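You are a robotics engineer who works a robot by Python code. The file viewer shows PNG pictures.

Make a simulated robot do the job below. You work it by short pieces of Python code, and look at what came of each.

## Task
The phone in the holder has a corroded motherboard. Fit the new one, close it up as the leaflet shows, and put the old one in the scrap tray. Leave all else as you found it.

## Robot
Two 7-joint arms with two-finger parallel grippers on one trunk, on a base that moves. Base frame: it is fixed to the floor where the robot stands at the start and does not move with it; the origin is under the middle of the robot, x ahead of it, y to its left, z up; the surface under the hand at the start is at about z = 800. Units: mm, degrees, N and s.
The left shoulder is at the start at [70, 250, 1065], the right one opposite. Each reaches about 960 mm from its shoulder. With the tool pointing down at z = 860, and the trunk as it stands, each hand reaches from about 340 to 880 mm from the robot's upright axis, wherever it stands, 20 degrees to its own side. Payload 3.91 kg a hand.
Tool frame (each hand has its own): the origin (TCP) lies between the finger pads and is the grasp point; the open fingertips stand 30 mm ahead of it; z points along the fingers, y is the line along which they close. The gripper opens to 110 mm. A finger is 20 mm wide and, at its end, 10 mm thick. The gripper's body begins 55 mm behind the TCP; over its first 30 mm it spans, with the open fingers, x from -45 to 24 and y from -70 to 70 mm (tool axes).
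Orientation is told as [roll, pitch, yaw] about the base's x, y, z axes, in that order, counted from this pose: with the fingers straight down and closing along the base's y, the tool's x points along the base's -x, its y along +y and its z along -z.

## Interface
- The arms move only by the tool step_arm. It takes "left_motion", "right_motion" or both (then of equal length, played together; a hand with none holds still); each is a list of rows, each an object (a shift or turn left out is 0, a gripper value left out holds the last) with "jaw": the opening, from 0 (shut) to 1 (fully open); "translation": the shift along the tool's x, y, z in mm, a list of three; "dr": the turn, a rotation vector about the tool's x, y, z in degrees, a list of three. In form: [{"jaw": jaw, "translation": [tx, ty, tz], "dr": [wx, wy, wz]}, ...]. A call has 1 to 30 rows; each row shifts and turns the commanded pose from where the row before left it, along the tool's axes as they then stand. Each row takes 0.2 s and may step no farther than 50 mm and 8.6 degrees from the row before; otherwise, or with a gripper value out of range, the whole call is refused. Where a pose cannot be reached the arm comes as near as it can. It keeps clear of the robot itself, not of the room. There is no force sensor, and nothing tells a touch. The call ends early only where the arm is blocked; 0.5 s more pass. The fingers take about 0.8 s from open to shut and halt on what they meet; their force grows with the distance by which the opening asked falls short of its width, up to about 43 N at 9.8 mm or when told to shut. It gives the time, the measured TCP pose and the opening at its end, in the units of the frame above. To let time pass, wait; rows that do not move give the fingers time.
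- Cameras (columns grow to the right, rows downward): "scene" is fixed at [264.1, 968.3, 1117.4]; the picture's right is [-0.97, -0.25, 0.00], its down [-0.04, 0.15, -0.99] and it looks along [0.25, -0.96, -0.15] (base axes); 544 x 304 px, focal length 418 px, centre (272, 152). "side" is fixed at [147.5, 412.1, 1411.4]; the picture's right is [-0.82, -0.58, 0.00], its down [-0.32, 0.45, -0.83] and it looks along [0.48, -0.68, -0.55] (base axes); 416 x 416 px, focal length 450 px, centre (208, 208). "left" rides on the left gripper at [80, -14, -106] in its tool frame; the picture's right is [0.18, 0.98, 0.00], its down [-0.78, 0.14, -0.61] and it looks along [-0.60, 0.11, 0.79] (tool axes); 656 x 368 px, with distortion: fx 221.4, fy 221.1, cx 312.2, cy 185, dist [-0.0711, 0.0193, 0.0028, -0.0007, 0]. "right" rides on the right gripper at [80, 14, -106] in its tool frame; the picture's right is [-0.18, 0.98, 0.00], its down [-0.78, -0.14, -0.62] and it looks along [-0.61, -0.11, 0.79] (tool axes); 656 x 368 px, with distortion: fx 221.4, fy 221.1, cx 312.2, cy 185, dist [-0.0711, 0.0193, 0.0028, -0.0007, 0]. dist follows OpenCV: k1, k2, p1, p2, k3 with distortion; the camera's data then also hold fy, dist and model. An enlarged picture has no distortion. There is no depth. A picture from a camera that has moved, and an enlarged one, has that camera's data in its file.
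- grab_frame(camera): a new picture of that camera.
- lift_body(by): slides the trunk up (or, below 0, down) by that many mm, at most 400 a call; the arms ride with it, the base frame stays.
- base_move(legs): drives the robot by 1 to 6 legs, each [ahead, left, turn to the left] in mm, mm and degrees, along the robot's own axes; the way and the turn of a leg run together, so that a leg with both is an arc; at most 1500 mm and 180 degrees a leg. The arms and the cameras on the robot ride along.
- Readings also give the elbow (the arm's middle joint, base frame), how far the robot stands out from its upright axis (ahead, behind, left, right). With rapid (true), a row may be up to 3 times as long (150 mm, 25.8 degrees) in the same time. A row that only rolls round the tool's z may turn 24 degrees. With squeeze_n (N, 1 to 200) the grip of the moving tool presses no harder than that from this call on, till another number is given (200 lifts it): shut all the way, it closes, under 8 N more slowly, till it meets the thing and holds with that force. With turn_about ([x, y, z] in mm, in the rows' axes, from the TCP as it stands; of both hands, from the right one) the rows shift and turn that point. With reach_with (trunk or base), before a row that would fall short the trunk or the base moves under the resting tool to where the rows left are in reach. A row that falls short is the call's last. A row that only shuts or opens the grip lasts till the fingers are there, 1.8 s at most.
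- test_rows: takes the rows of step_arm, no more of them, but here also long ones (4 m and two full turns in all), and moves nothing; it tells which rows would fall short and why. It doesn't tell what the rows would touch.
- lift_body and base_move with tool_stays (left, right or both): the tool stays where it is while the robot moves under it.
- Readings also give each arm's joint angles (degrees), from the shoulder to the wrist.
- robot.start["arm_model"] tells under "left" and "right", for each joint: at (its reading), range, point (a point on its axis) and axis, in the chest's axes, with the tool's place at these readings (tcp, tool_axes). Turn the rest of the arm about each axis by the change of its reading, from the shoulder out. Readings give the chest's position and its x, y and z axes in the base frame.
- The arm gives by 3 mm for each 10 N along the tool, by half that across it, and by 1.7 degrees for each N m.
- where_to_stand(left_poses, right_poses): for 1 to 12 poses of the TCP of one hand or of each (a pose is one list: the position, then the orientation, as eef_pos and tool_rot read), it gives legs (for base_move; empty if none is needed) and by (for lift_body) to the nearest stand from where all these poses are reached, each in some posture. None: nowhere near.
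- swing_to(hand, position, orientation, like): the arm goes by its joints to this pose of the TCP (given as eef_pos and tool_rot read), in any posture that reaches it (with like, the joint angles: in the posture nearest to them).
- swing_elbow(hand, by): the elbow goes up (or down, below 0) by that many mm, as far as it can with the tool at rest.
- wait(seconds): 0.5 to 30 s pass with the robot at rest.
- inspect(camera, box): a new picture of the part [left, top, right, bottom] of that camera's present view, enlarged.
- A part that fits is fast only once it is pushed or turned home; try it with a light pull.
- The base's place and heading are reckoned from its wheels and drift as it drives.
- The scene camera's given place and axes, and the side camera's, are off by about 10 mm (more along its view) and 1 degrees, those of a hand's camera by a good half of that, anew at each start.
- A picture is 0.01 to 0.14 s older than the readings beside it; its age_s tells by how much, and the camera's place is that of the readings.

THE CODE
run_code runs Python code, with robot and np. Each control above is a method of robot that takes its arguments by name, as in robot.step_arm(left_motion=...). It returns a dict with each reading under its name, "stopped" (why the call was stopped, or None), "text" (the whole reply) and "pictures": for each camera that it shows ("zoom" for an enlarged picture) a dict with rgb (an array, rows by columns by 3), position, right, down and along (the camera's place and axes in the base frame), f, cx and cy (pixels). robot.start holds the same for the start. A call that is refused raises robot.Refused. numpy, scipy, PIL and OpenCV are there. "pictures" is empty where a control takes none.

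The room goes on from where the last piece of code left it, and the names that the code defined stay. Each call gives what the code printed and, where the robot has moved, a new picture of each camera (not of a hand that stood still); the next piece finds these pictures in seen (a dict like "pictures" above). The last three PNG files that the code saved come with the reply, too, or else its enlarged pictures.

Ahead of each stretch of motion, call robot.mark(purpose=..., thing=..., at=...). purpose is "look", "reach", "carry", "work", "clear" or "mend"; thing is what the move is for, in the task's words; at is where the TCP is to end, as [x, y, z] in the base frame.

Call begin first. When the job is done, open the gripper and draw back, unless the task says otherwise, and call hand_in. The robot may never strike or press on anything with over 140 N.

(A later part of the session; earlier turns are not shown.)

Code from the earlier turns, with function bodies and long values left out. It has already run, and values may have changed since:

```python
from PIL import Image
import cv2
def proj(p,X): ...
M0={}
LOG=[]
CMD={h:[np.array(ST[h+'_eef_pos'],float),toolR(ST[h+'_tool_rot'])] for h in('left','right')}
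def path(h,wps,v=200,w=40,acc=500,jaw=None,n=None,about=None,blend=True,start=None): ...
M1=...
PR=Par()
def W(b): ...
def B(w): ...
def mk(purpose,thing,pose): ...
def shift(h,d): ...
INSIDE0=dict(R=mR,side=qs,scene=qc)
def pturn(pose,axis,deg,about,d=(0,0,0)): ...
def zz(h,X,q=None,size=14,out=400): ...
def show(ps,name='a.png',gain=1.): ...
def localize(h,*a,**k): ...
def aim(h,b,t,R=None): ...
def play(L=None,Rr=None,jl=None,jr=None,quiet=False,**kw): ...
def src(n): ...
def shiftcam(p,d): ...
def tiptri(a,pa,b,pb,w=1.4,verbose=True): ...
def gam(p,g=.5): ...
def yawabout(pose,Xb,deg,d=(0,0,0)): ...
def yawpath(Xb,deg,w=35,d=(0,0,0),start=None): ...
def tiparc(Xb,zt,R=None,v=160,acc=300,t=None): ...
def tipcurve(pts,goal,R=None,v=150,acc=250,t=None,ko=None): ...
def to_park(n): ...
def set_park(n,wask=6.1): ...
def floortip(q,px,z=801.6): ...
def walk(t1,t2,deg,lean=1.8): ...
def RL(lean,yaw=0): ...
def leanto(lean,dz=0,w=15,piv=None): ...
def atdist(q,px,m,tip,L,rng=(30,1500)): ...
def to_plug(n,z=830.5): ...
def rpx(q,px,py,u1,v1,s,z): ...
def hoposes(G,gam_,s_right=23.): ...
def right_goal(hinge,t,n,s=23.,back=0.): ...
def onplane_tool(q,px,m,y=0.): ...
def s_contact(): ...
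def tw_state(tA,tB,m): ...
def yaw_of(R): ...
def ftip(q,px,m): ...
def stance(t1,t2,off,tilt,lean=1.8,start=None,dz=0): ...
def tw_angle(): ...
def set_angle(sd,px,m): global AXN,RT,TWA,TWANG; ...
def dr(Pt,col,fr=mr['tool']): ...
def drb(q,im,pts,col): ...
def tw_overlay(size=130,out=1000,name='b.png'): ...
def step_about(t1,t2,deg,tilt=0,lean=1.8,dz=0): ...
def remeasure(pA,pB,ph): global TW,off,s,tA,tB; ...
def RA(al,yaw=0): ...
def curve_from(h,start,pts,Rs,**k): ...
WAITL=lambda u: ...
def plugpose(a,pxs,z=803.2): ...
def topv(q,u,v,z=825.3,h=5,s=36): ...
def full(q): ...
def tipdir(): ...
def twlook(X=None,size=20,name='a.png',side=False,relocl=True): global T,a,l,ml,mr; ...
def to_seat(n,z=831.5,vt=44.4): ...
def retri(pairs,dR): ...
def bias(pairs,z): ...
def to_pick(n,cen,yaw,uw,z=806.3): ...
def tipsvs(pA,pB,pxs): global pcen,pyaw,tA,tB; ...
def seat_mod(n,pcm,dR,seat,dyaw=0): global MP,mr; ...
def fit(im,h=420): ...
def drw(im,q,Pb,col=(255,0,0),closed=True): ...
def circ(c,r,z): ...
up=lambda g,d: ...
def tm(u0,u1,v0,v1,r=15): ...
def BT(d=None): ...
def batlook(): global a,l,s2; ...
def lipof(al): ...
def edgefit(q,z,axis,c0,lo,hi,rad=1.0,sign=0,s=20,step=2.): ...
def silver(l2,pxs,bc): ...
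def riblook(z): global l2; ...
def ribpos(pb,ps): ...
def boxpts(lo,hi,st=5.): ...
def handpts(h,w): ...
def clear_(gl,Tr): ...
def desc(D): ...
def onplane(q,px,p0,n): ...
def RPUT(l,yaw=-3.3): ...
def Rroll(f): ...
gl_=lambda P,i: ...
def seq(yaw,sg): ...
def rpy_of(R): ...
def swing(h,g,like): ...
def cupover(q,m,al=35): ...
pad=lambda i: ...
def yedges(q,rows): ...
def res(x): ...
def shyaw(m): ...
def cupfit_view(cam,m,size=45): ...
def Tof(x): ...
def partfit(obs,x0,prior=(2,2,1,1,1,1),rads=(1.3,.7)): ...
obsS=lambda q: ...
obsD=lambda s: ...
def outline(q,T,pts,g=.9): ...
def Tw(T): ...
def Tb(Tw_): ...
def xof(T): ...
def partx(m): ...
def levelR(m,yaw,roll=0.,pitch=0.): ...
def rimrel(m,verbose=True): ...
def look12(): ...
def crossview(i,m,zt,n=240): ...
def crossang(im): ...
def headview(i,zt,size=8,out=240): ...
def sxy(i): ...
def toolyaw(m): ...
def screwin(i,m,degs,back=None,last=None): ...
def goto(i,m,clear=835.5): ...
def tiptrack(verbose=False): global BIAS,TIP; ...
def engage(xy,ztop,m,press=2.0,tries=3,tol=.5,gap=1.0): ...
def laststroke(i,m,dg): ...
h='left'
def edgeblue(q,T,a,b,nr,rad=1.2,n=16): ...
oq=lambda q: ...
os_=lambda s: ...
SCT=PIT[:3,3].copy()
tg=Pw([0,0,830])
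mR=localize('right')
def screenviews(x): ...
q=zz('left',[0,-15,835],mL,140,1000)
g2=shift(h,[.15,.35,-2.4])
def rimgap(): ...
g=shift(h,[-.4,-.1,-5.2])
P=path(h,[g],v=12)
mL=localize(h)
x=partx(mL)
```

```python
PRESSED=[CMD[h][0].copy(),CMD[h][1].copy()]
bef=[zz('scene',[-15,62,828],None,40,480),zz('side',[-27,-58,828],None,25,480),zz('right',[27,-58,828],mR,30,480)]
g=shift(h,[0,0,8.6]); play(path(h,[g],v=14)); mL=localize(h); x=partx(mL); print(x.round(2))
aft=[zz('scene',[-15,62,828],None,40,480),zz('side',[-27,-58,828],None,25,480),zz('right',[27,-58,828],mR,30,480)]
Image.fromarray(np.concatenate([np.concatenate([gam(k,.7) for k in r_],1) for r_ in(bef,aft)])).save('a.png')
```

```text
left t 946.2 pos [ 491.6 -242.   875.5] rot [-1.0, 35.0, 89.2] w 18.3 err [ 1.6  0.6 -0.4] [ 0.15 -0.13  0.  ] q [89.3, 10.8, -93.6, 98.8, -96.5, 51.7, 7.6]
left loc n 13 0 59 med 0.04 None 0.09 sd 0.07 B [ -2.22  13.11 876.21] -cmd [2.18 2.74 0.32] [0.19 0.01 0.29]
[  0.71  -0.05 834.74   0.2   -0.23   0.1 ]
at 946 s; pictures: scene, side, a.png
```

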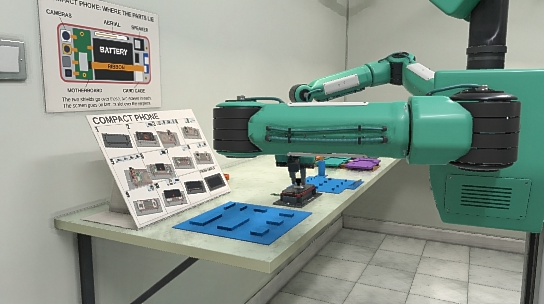

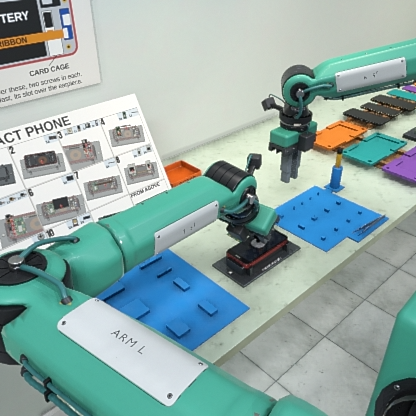

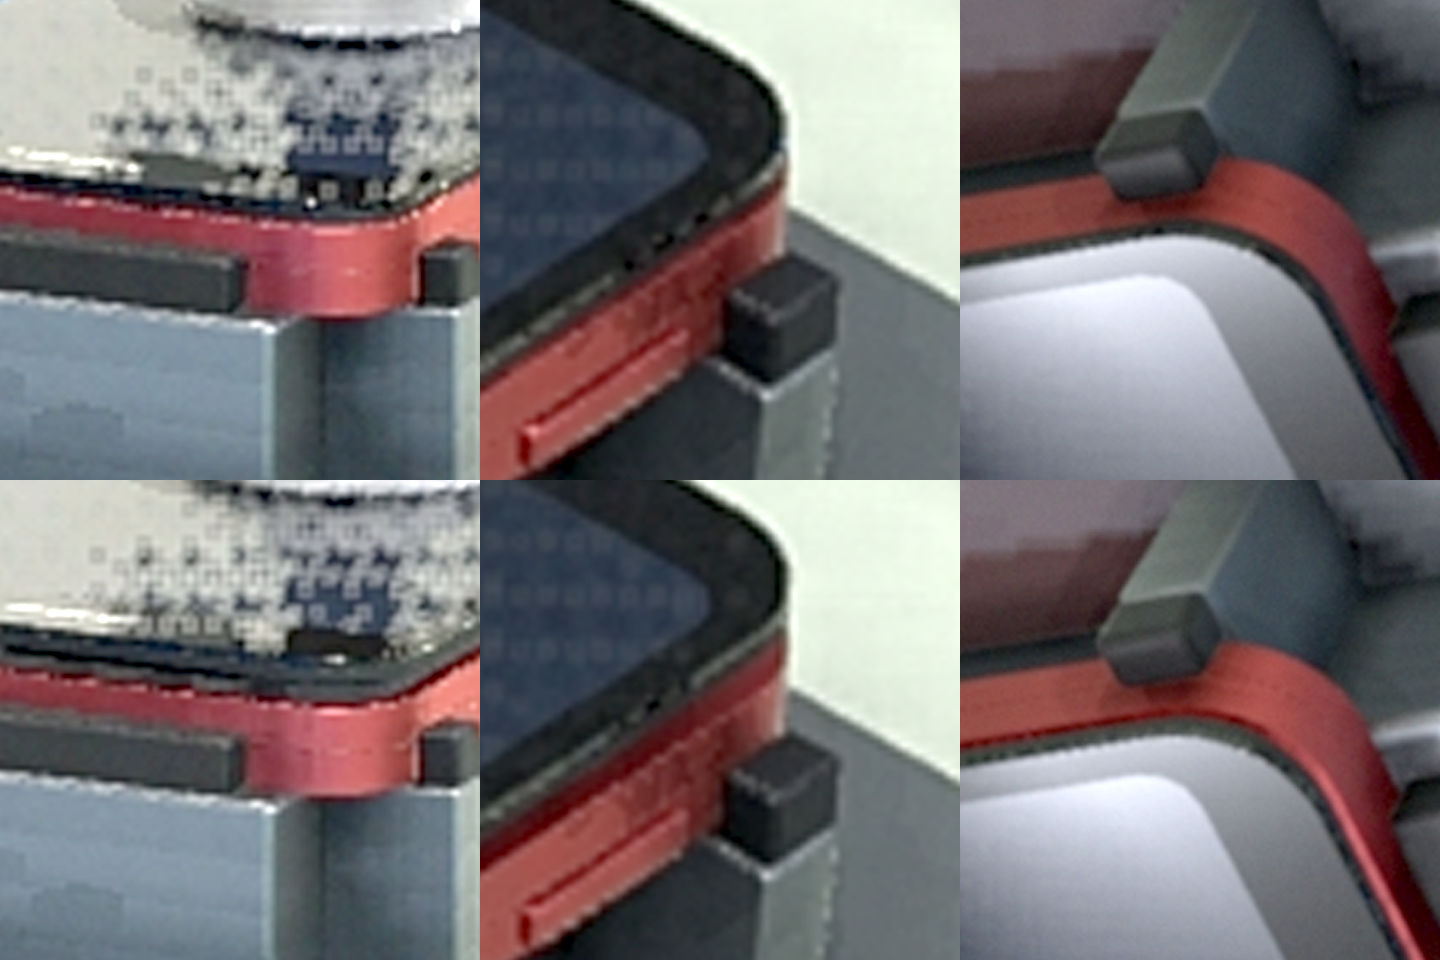

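```python
for i,l in enumerate(LOG[:18]):
    s=l['st']; p=np.array(s['left_eef_pos'],float); c=l['cmd']['left'][0]
    print(i,s['time_s'],'L',B(p).round(1),'cmd',B(c).round(1),s['left_tool_rot'],s['left_width'],'| R',B(np.array(s['right_eef_pos'],float)).round(1),s['right_tool_rot'],s['right_width'])
import os,glob
fs=sorted(glob.glob('*.png'),key=os.path.getmtime); print(len(fs),[f for f in fs if 'zoom' not in f][:80])
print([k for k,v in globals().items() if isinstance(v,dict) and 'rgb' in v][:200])
```

```text
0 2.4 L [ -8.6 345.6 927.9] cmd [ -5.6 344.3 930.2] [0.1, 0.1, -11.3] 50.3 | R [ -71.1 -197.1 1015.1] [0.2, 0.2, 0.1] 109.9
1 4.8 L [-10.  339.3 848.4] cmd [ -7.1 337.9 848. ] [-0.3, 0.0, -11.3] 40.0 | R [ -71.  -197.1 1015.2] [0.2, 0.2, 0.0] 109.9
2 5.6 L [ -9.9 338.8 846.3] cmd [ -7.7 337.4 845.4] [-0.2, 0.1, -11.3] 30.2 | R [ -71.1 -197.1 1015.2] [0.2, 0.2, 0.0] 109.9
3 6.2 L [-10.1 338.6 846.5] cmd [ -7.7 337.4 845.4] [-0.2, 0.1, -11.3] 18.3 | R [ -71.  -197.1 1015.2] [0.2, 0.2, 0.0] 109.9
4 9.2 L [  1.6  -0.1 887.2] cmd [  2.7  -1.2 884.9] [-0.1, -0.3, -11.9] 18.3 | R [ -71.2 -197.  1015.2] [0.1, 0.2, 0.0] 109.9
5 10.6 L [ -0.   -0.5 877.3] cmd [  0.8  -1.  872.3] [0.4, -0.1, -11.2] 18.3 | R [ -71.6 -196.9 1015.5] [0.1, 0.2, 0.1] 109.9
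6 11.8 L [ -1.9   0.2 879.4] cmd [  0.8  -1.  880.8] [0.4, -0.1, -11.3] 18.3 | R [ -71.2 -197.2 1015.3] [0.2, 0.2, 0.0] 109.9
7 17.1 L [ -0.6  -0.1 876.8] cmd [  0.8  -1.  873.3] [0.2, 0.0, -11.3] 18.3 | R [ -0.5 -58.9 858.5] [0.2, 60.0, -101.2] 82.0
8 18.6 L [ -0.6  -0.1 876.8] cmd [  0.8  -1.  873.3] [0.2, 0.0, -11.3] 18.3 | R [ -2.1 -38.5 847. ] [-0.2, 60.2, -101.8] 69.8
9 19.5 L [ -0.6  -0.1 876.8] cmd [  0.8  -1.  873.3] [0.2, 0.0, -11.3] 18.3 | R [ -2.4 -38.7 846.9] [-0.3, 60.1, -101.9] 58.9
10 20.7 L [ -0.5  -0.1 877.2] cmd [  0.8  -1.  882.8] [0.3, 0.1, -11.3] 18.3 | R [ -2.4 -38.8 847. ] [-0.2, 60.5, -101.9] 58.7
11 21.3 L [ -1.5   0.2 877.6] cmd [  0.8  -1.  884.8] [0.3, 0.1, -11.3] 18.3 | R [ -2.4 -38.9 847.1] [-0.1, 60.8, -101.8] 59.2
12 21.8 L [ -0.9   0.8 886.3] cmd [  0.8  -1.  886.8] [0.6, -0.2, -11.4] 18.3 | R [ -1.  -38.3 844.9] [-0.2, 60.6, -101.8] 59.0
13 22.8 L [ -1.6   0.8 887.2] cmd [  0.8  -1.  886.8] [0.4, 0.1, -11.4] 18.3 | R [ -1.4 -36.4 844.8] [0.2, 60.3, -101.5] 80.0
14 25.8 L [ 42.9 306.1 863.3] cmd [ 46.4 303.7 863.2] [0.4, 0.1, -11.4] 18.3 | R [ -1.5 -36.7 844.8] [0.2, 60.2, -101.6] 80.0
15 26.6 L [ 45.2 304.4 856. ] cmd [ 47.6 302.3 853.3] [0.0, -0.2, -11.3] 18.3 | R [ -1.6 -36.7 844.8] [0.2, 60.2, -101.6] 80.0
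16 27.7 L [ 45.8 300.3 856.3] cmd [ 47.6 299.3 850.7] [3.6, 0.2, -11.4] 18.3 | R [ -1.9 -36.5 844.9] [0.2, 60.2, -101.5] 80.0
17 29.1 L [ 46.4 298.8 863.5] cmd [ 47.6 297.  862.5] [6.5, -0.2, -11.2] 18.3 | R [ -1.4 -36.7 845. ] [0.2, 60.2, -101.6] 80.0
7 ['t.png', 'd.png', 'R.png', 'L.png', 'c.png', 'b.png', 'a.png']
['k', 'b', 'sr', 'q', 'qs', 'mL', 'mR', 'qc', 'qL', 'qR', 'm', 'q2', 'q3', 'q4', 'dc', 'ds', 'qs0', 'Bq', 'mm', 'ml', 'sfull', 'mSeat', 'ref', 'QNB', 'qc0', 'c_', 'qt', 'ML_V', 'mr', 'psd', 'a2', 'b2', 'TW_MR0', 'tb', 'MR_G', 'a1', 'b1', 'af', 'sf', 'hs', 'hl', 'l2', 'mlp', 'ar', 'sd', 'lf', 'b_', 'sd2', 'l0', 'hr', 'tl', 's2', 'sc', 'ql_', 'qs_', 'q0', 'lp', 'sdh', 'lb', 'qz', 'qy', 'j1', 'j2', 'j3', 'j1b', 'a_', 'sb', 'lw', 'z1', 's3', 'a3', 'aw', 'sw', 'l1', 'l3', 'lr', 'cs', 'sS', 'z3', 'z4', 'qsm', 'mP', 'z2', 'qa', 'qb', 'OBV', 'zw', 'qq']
at 946 s; pictures: none, as the robot has not moved
```

```python
mk('mend','screen',aim(h,[tg[0],tg[1],832.8],SCT))
g=shift(h,[-.6,.1,-1.3]); play([g]); mL=localize(h); x=partx(mL); print(x.round(2)); 
q=zz('left',[0,-15,835],mL,140,1000); Image.fromarray(gam(q,.6)).save('c.png'); rimgap()
```

```text
left t 946.6 pos [ 490.7 -242.3  875.1] rot [-1.0, 35.0, 89.2] w 18.3 err [1.3 0.1 0.5] [ 0.15 -0.13  0.  ] q [89.2, 10.9, -93.6, 99.0, -96.8, 51.6, 7.7]
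left loc n 12 1 58 med 0.04 0.16 0.08 sd 0.07 B [ -2.9   13.63 875.25] -cmd [2.11 3.16 0.62] [ 0.18 -0.03  0.29]
[  0.05   0.47 833.78   0.18  -0.27   0.1 ]
at 947 s; pictures: scene, side, c.png, a.png
```

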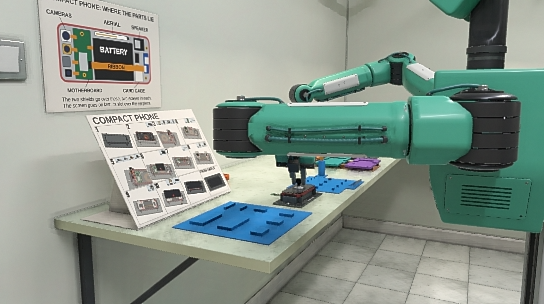

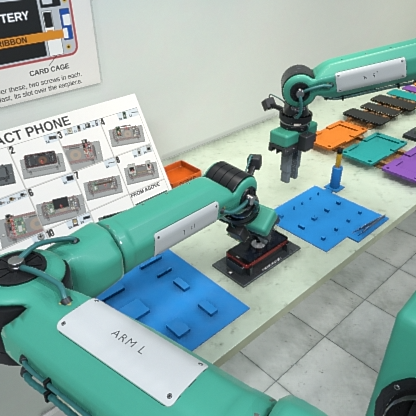

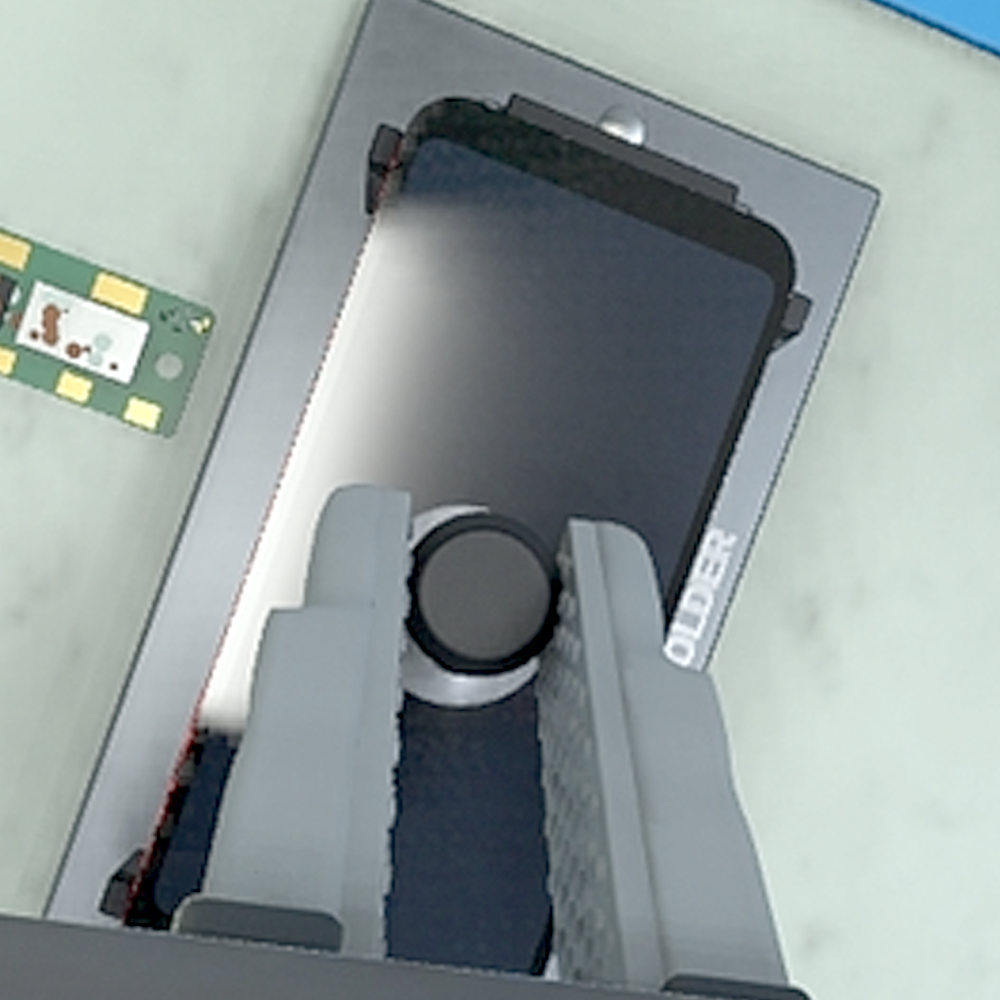

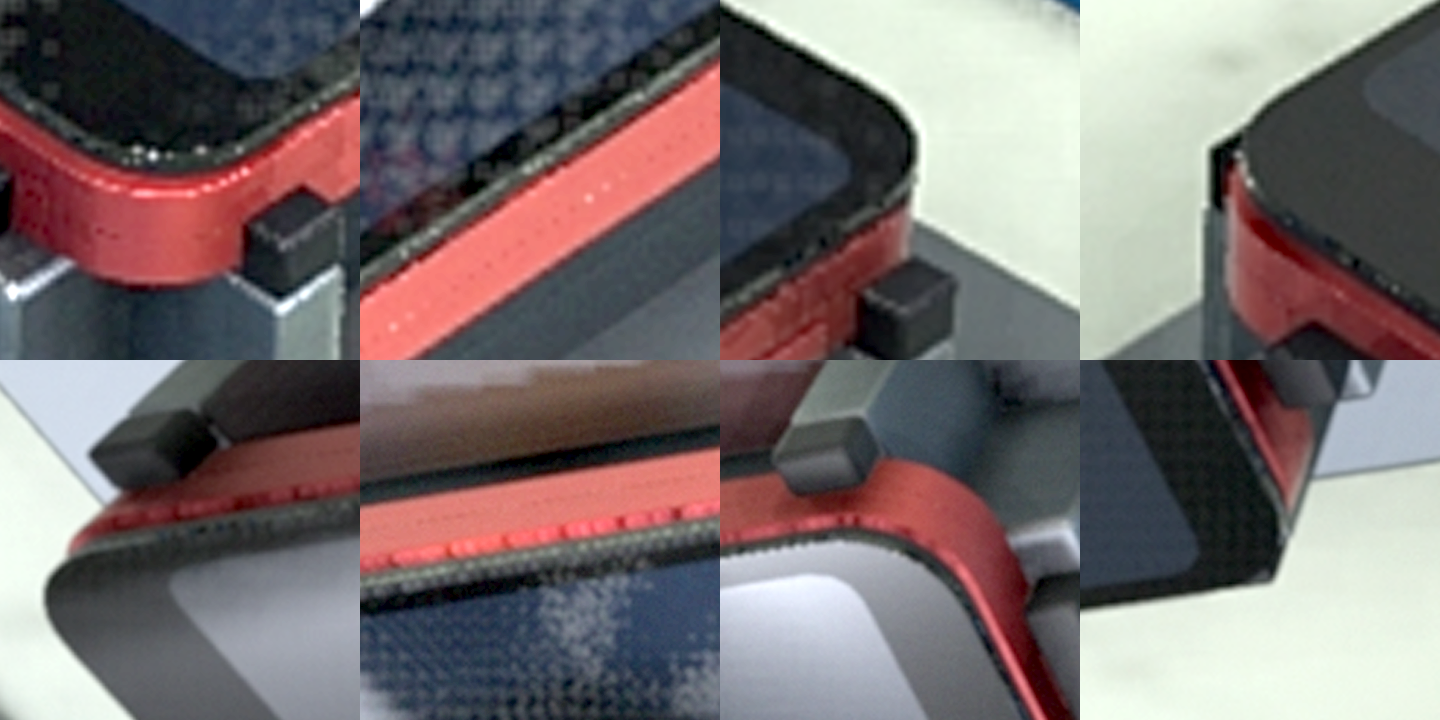

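```python
g=shift(h,[.15,-.45,-.5]); g2=shift(h,[.15,-.45,-2.2]); play([g,g2]); mL=localize(h); x=partx(mL); print(x.round(2)); 
q=zz('left',[0,-15,835],mL,140,1000); Image.fromarray(gam(q,.6)).save('c.png'); rimgap()
```

```text
left t 947.2 pos [ 488.3 -243.7  873.6] rot [-0.9, 35.1, 89.3] w 18.3 err [-1.1 -0.8  1.2] [ 0.05 -0.05  0.04] q [89.1, 10.8, -93.7, 99.0, -96.9, 51.5, 7.8]
left loc n 13 1 57 med 0.04 0.04 0.06 sd 0.06 B [ -3.26  12.99 874.22] -cmd [1.63 2.97 1.83] [0.05 0.01 0.26]
[ -0.35  -0.27 832.78   0.06  -0.23   0.07]
at 947 s; pictures: scene, side, c.png, a.png
```

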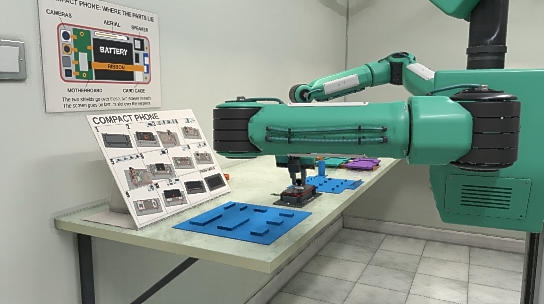

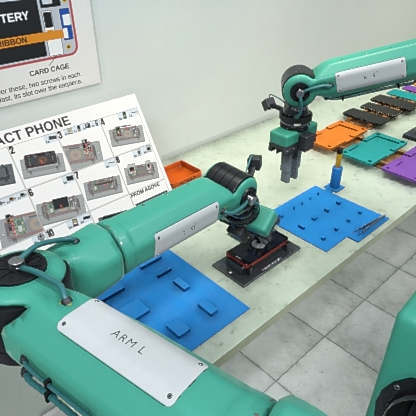

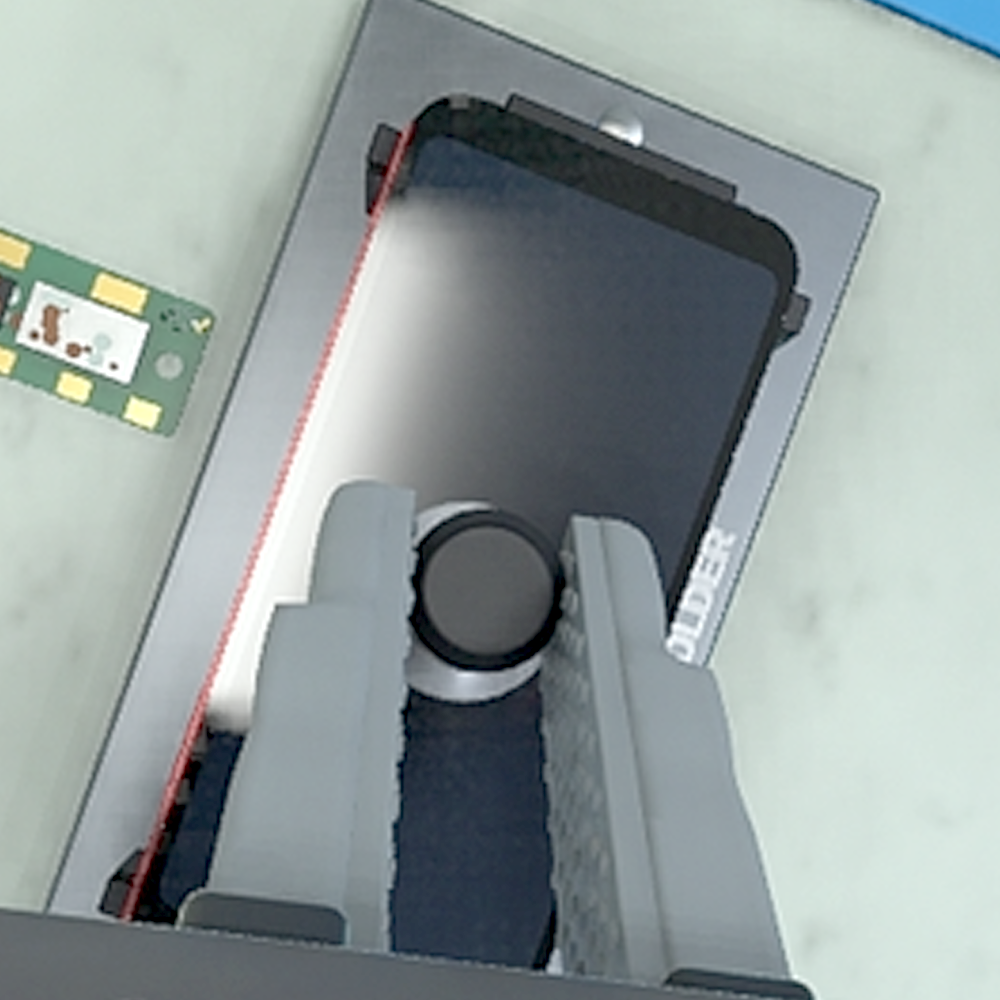

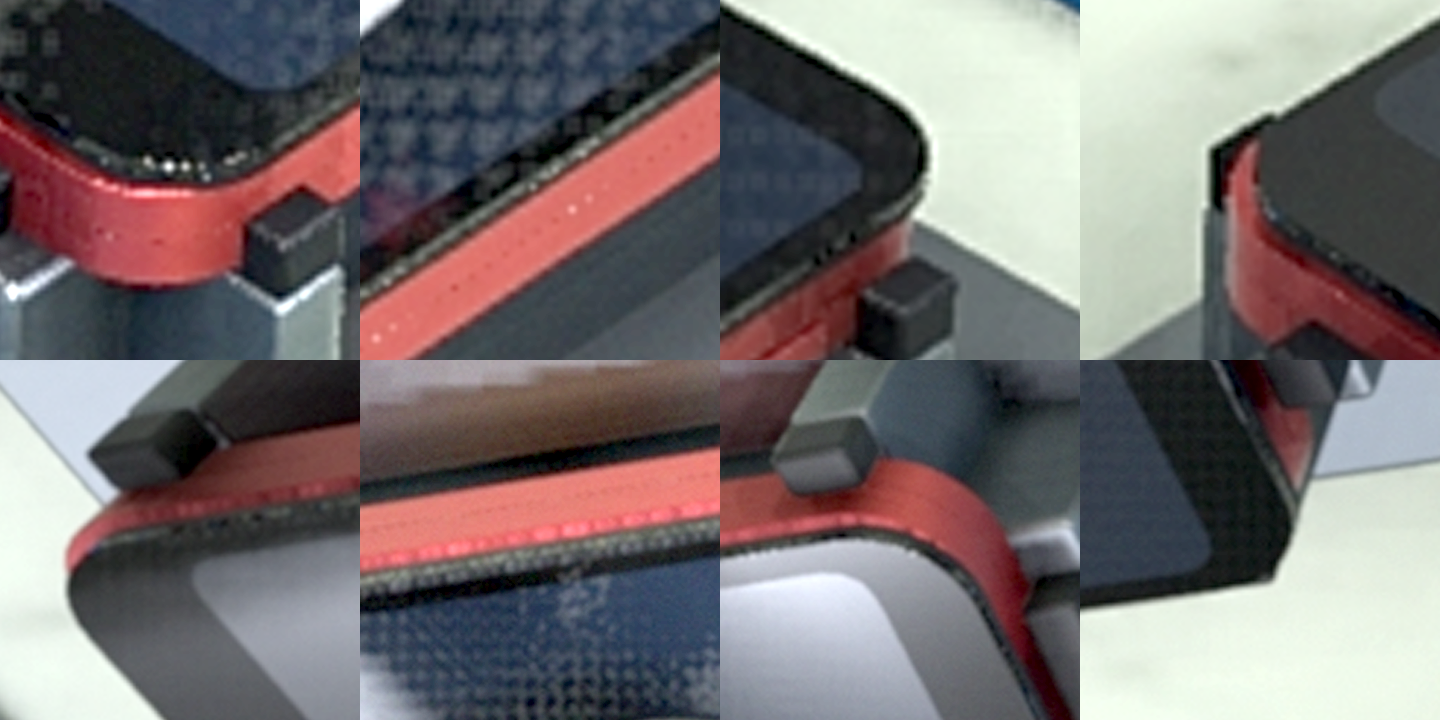

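```python
TGS=np.array([.5,.35])
g=shift(h,[.7,.55,1.8]); play([g]); mL=localize(h); x=partx(mL); print(x.round(2))
```

```text
left t 947.8 pos [ 489.9 -242.8  874.4] rot [-0.9, 35.0, 89.2] w 18.3 err [-0.3 -0.3  0.2] [ 0.15 -0.05 -0.06] q [89.2, 10.8, -93.6, 98.9, -96.7, 51.6, 7.6]
left loc n 13 0 57 med 0.04 None 0.06 sd 0.07 B [ -2.6   13.23 875.02] -cmd [1.61 2.66 0.82] [0.18 0.03 0.28]
[  0.31   0.06 833.55   0.19  -0.21   0.09]
at 948 s; pictures: scene, side, 13897_zoom.png, 13898_zoom.png, 13899_zoom.png
```

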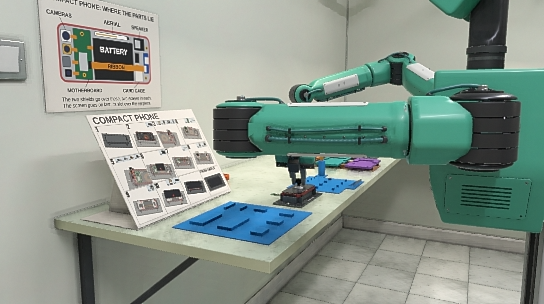

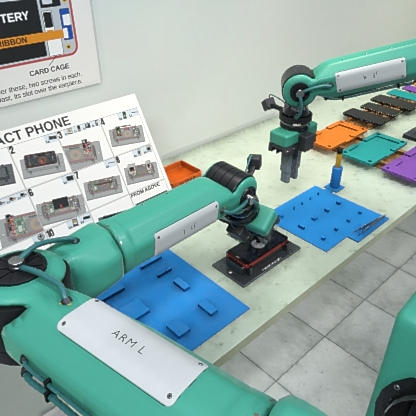

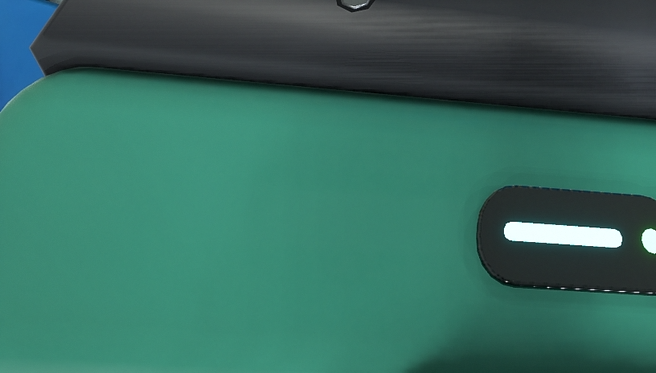

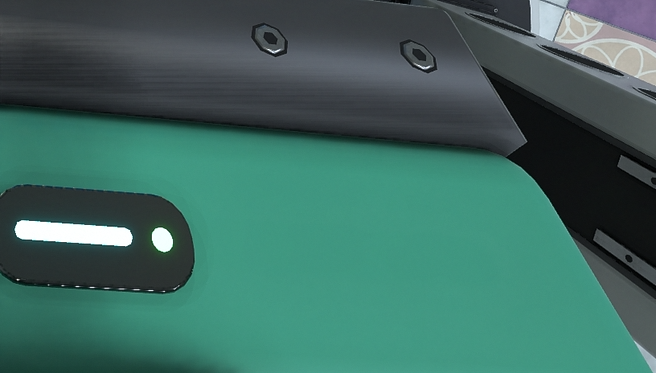

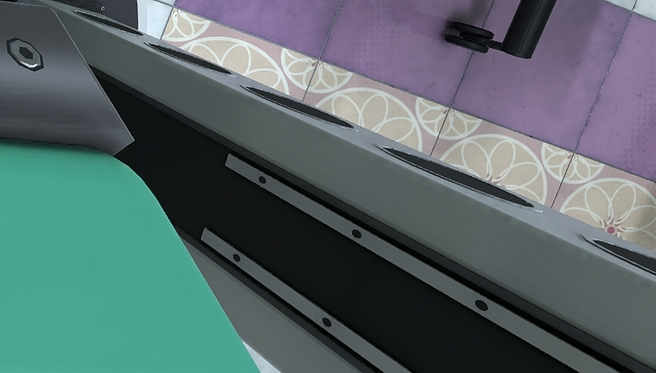

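```python
g=shift(h,[0,0,-2.4]); play([g]); mL=localize(h); x=partx(mL); print(x.round(2)); rimgap()
```

```text
left t 948.3 pos [ 490.2 -243.3  874.4] rot [-0.8, 35.0, 89.2] w 18.3 err [-0.  -0.8  2.7] [ 0.15  0.03 -0.11] q [89.0, 10.8, -93.6, 98.8, -96.8, 51.5, 7.5]
left loc n 13 0 57 med 0.04 None 0.09 sd 0.07 B [ -2.2   13.14 874.25] -cmd [1.98 2.57 2.5 ] [ 0.03 -0.    0.27]
[  0.72  -0.13 832.82   0.04  -0.24   0.08]
at 948 s; pictures: scene, side, a.png
```

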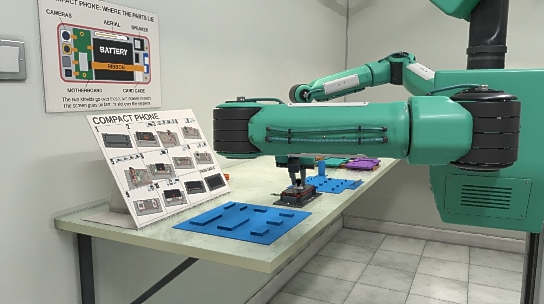

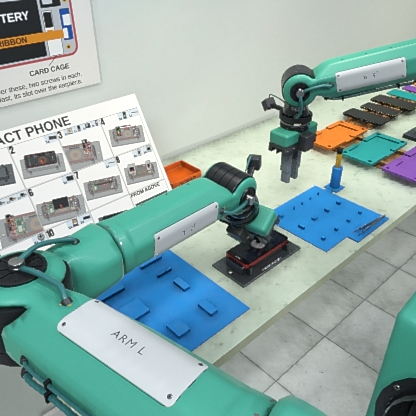

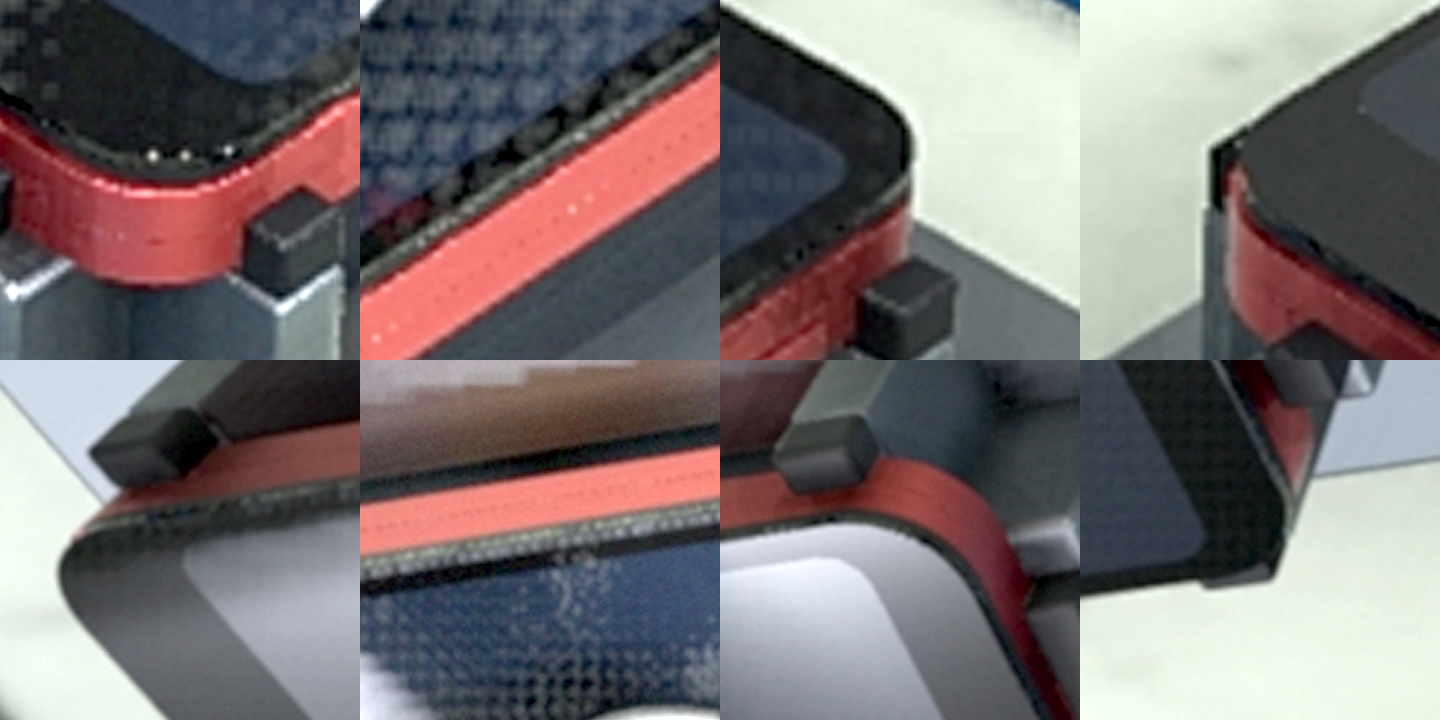

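```python
g=shift(h,[-.4,.7,-8.2]); mk('work','screen',aim(h,[tg[0],tg[1],832.6],SCT)); P=path(h,[g],v=12); play(P+[P[-1]]*2); mL=localize(h); x=partx(mL); print(x.round(2)); rimgap(); Image.fromarray(gam(zz('scene',[0,40,831],None,80,900),.7)).save('b.png')
```

```text
left t 949.6 pos [ 490.6 -242.7  874.3] rot [-1.0, 36.0, 89.0] w 18.3 err [ 0.7 -0.9 10.8] [-0.85 -0.12 -0.2 ] q [88.6, 11.2, -93.6, 99.0, -97.3, 50.7, 7.4]
left loc n 13 0 57 med 0.04 None 0.09 sd 0.08 B [ -2.6   13.81 874.15] -cmd [ 2.01  2.61 10.6 ] [-0.79 -0.36  0.24]
[  0.57  -0.06 832.93  -0.78  -0.6    0.05]
at 950 s; pictures: scene, side, a.png, b.png
```

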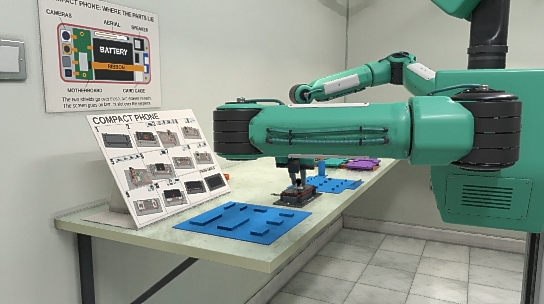

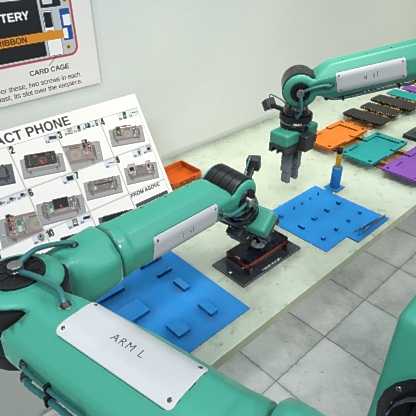

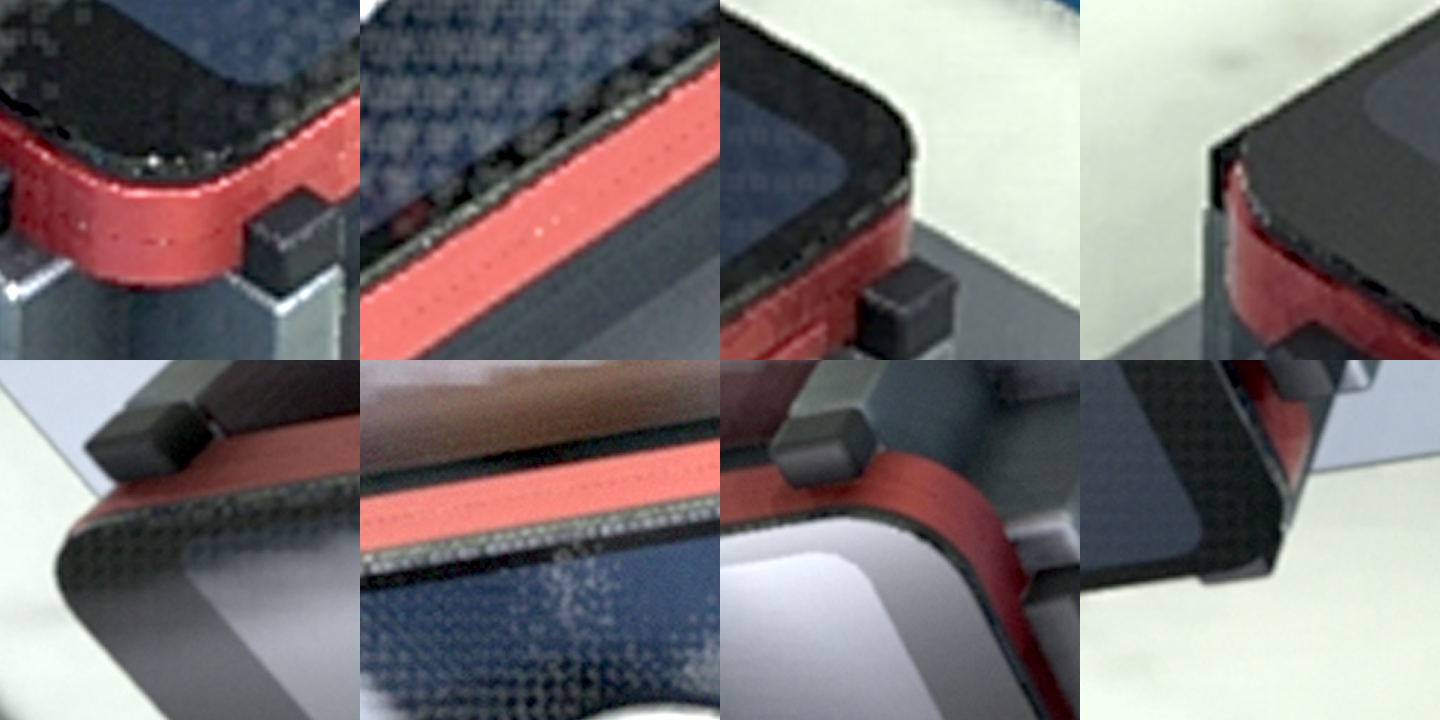

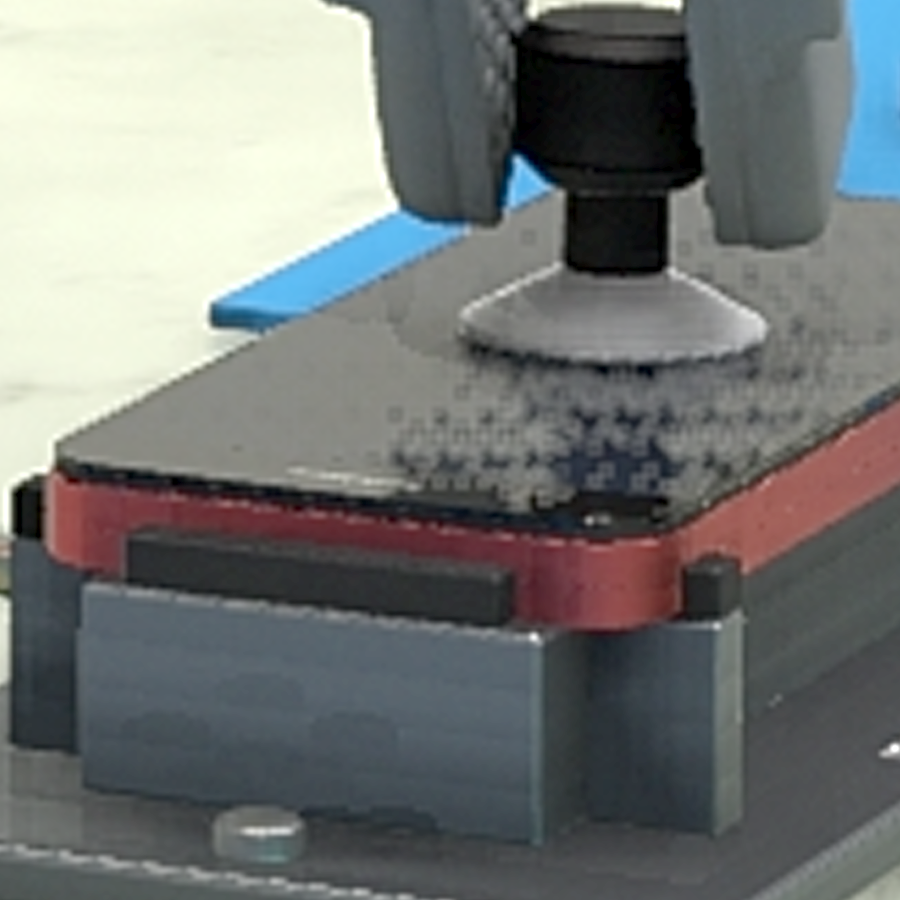

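```python
def three(): return [zz('scene',[-15,62,828],None,40,480),zz('side',[-27,-58,828],None,25,480),zz('right',[27,-58,828],mR,30,480)]
bef=three()
g=shift(h,[0,0,11.7]); play(path(h,[g],v=16)); mL=localize(h); x=partx(mL); print(x.round(2))
aft=three()
Image.fromarray(np.concatenate([np.concatenate([gam(k,.7) for k in r_],1) for r_ in(bef,aft)])).save('a.png')
```

```text
left t 950.7 pos [ 490.6 -243.1  874.7] rot [-0.9, 35.0, 89.2] w 18.3 err [ 0.7 -1.4 -0.5] [ 0.15 -0.05 -0.06] q [89.1, 10.9, -93.5, 98.9, -96.7, 51.8, 7.6]
left loc n 12 0 56 med 0.04 None 0.07 sd 0.07 B [ -2.46  13.87 875.06] -cmd [ 2.2   2.63 -0.2 ] [0.18 0.04 0.28]
[  0.44   0.7  833.59   0.19  -0.2    0.09]
at 951 s; pictures: scene, side, a.png
```

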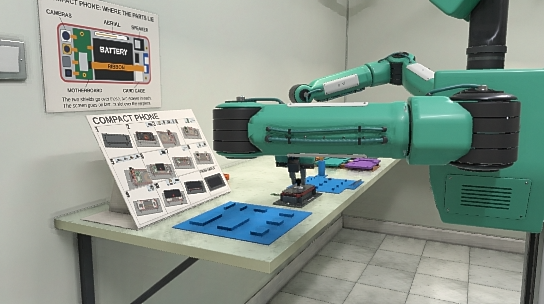

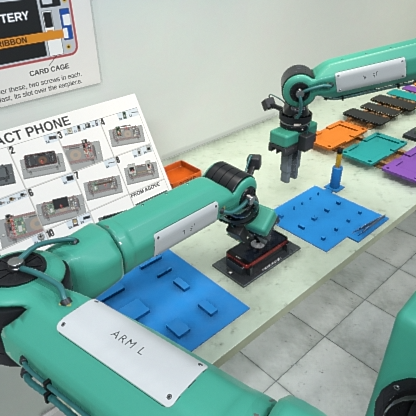

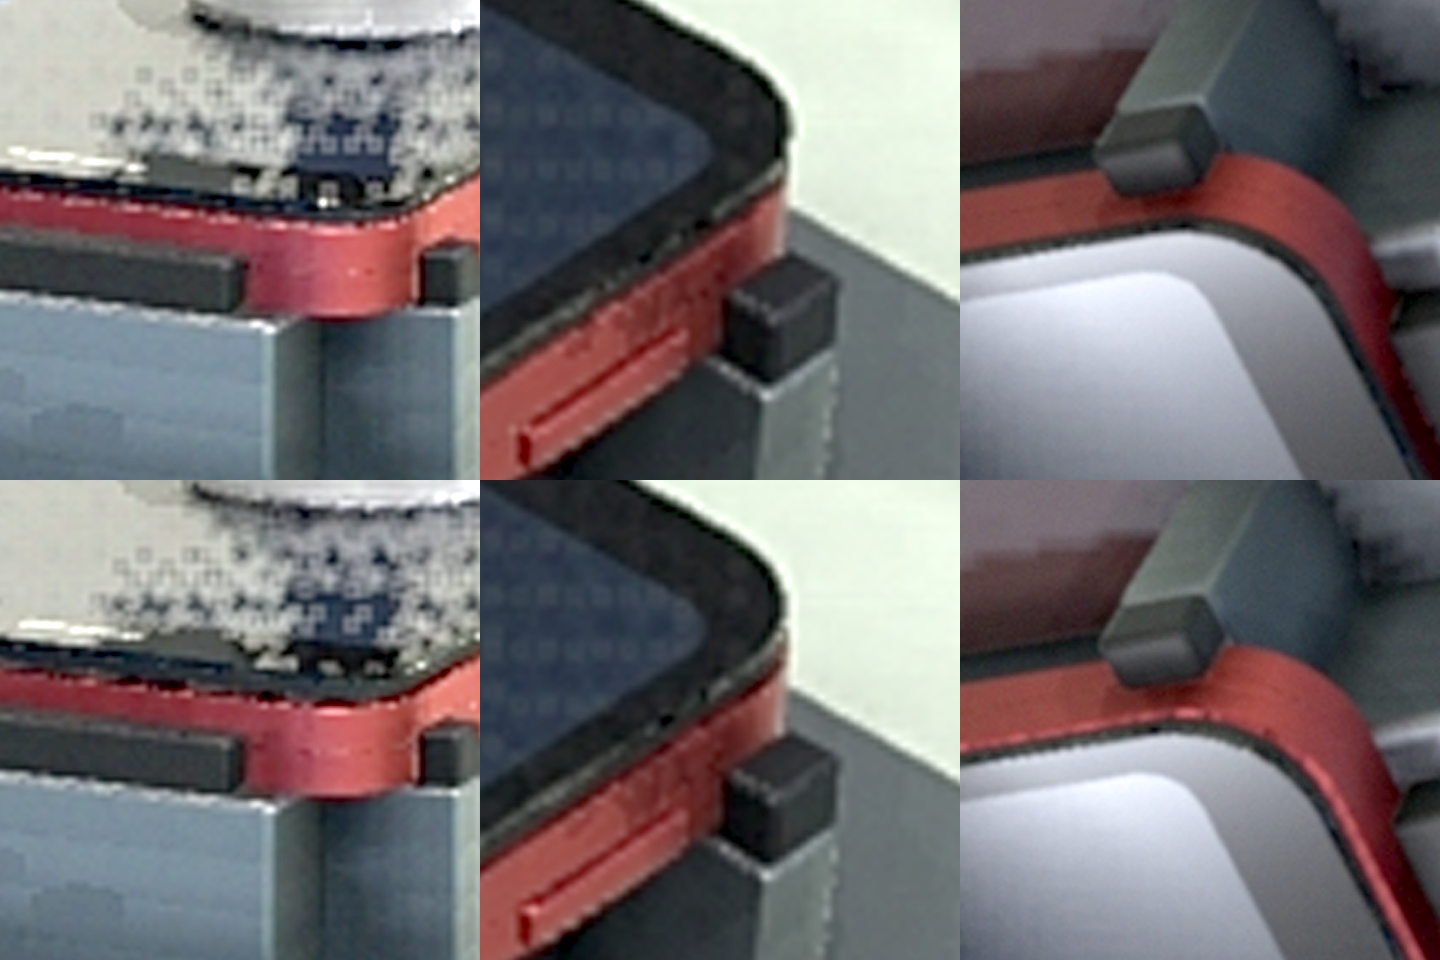

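```python
names=[k for k,v in globals().items() if isinstance(v,dict) and 'rgb' in v]
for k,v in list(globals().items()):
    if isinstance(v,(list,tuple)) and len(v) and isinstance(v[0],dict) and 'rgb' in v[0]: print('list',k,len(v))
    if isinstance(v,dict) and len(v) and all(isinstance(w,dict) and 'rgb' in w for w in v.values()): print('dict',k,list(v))
print([a for a in dir(PR) if not a.startswith('__')])
tiles=[]
for n in names[:48]:
    im=cv2.resize(globals()[n]['rgb'],(180,130),interpolation=cv2.INTER_AREA).copy(); cv2.putText(im,n,(2,14),0,.5,(255,0,255),2); tiles.append(im)
while len(tiles)%8: tiles.append(np.zeros_like(tiles[0]))
Image.fromarray(np.concatenate([np.concatenate(tiles[i:i+8],1) for i in range(0,len(tiles),8)])).save('a.png')
fs=[np.array(Image.open(f).convert('RGB').resize((360,300))) for f in('t.png','d.png','R.png','L.png')]; show(fs,'b.png')
```

```text
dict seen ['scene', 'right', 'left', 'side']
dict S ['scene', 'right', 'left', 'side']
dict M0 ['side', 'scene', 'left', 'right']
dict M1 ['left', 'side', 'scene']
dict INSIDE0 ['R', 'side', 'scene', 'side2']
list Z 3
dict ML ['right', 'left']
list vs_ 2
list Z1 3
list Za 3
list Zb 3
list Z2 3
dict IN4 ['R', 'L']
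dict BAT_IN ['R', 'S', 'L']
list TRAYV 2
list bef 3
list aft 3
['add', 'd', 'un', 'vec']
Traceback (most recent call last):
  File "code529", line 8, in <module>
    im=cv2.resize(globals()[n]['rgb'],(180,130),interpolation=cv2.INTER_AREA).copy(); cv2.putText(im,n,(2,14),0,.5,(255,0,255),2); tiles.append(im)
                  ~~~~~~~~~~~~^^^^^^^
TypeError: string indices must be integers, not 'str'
at 951 s; pictures: none, as the robot has not moved
```

```python
tiles=[]
for D,nm in((M0,'M0'),(M1,'M1'),(INSIDE0,'IN0')):
    for c_n,v in D.items():
        print(nm,c_n,v['rgb'].shape,round(v['f']),B(v['position']).round(0))
def crop_at(v,X,size,out=360):
    uv=proj(v,W(X)); dist=(W(X)-v['position'])@v['along']; s=out/(size*v['f']/dist); M=np.array([[s,0,out/2-s*uv[0]+.5*s-.5],[0,s,out/2-s*uv[1]+.5*s-.5]])
    o=dict(v); o.update(rgb=cv2.warpAffine(v['rgb'],M,(out,out),flags=cv2.INTER_CUBIC),f=v['f']*s,cx=out/2+s*(v['cx']-uv[0]),cy=out/2+s*(v['cy']-uv[1])); return o
for D,nm in((M0,'M0'),(M1,'M1'),(INSIDE0,'IN0')):
    for c_n,v in D.items():
        im=gam(crop_at(v,[0,0,830],190),.7).copy(); cv2.putText(im,nm+c_n,(2,16),0,.6,(255,0,255),2); tiles.append(im)
while len(tiles)%4: tiles.append(np.zeros_like(tiles[0]))
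Image.fromarray(np.concatenate([np.concatenate(tiles[i:i+4],1) for i in range(0,len(tiles),4)])).save('a.png')
```

```text
M0 side (1596, 2190, 3) 2702 [-470.  584. 1412.]
M0 scene (708, 1369, 3) 2506 [-466. 1152. 1118.]
M0 left (1538, 2793, 3) 1328 [-117.  219. 1169.]
M0 right (1275, 3096, 3) 1328 [-151. -198. 1119.]
M1 left (1535, 2497, 3) 1328 [ -88.  331. 1034.]
M1 side (1098, 720, 3) 2702 [-470.  584. 1412.]
M1 scene (665, 797, 3) 2506 [-466. 1152. 1118.]
IN0 R (1204, 1672, 3) 1107 [ 10. -99. 977.]
IN0 side (606, 666, 3) 2702 [-472.  578. 1406.]
IN0 scene (301, 539, 3) 2506 [-467. 1144. 1122.]
IN0 side2 (606, 666, 3) 2702 [-472.  578. 1406.]
code122:5: RuntimeWarning: divide by zero encountered in divide
  return (np.clip((im-lo)/(hi-lo),0,1)**g*255).astype(np.uint8)
at 951 s; pictures: a.png
```

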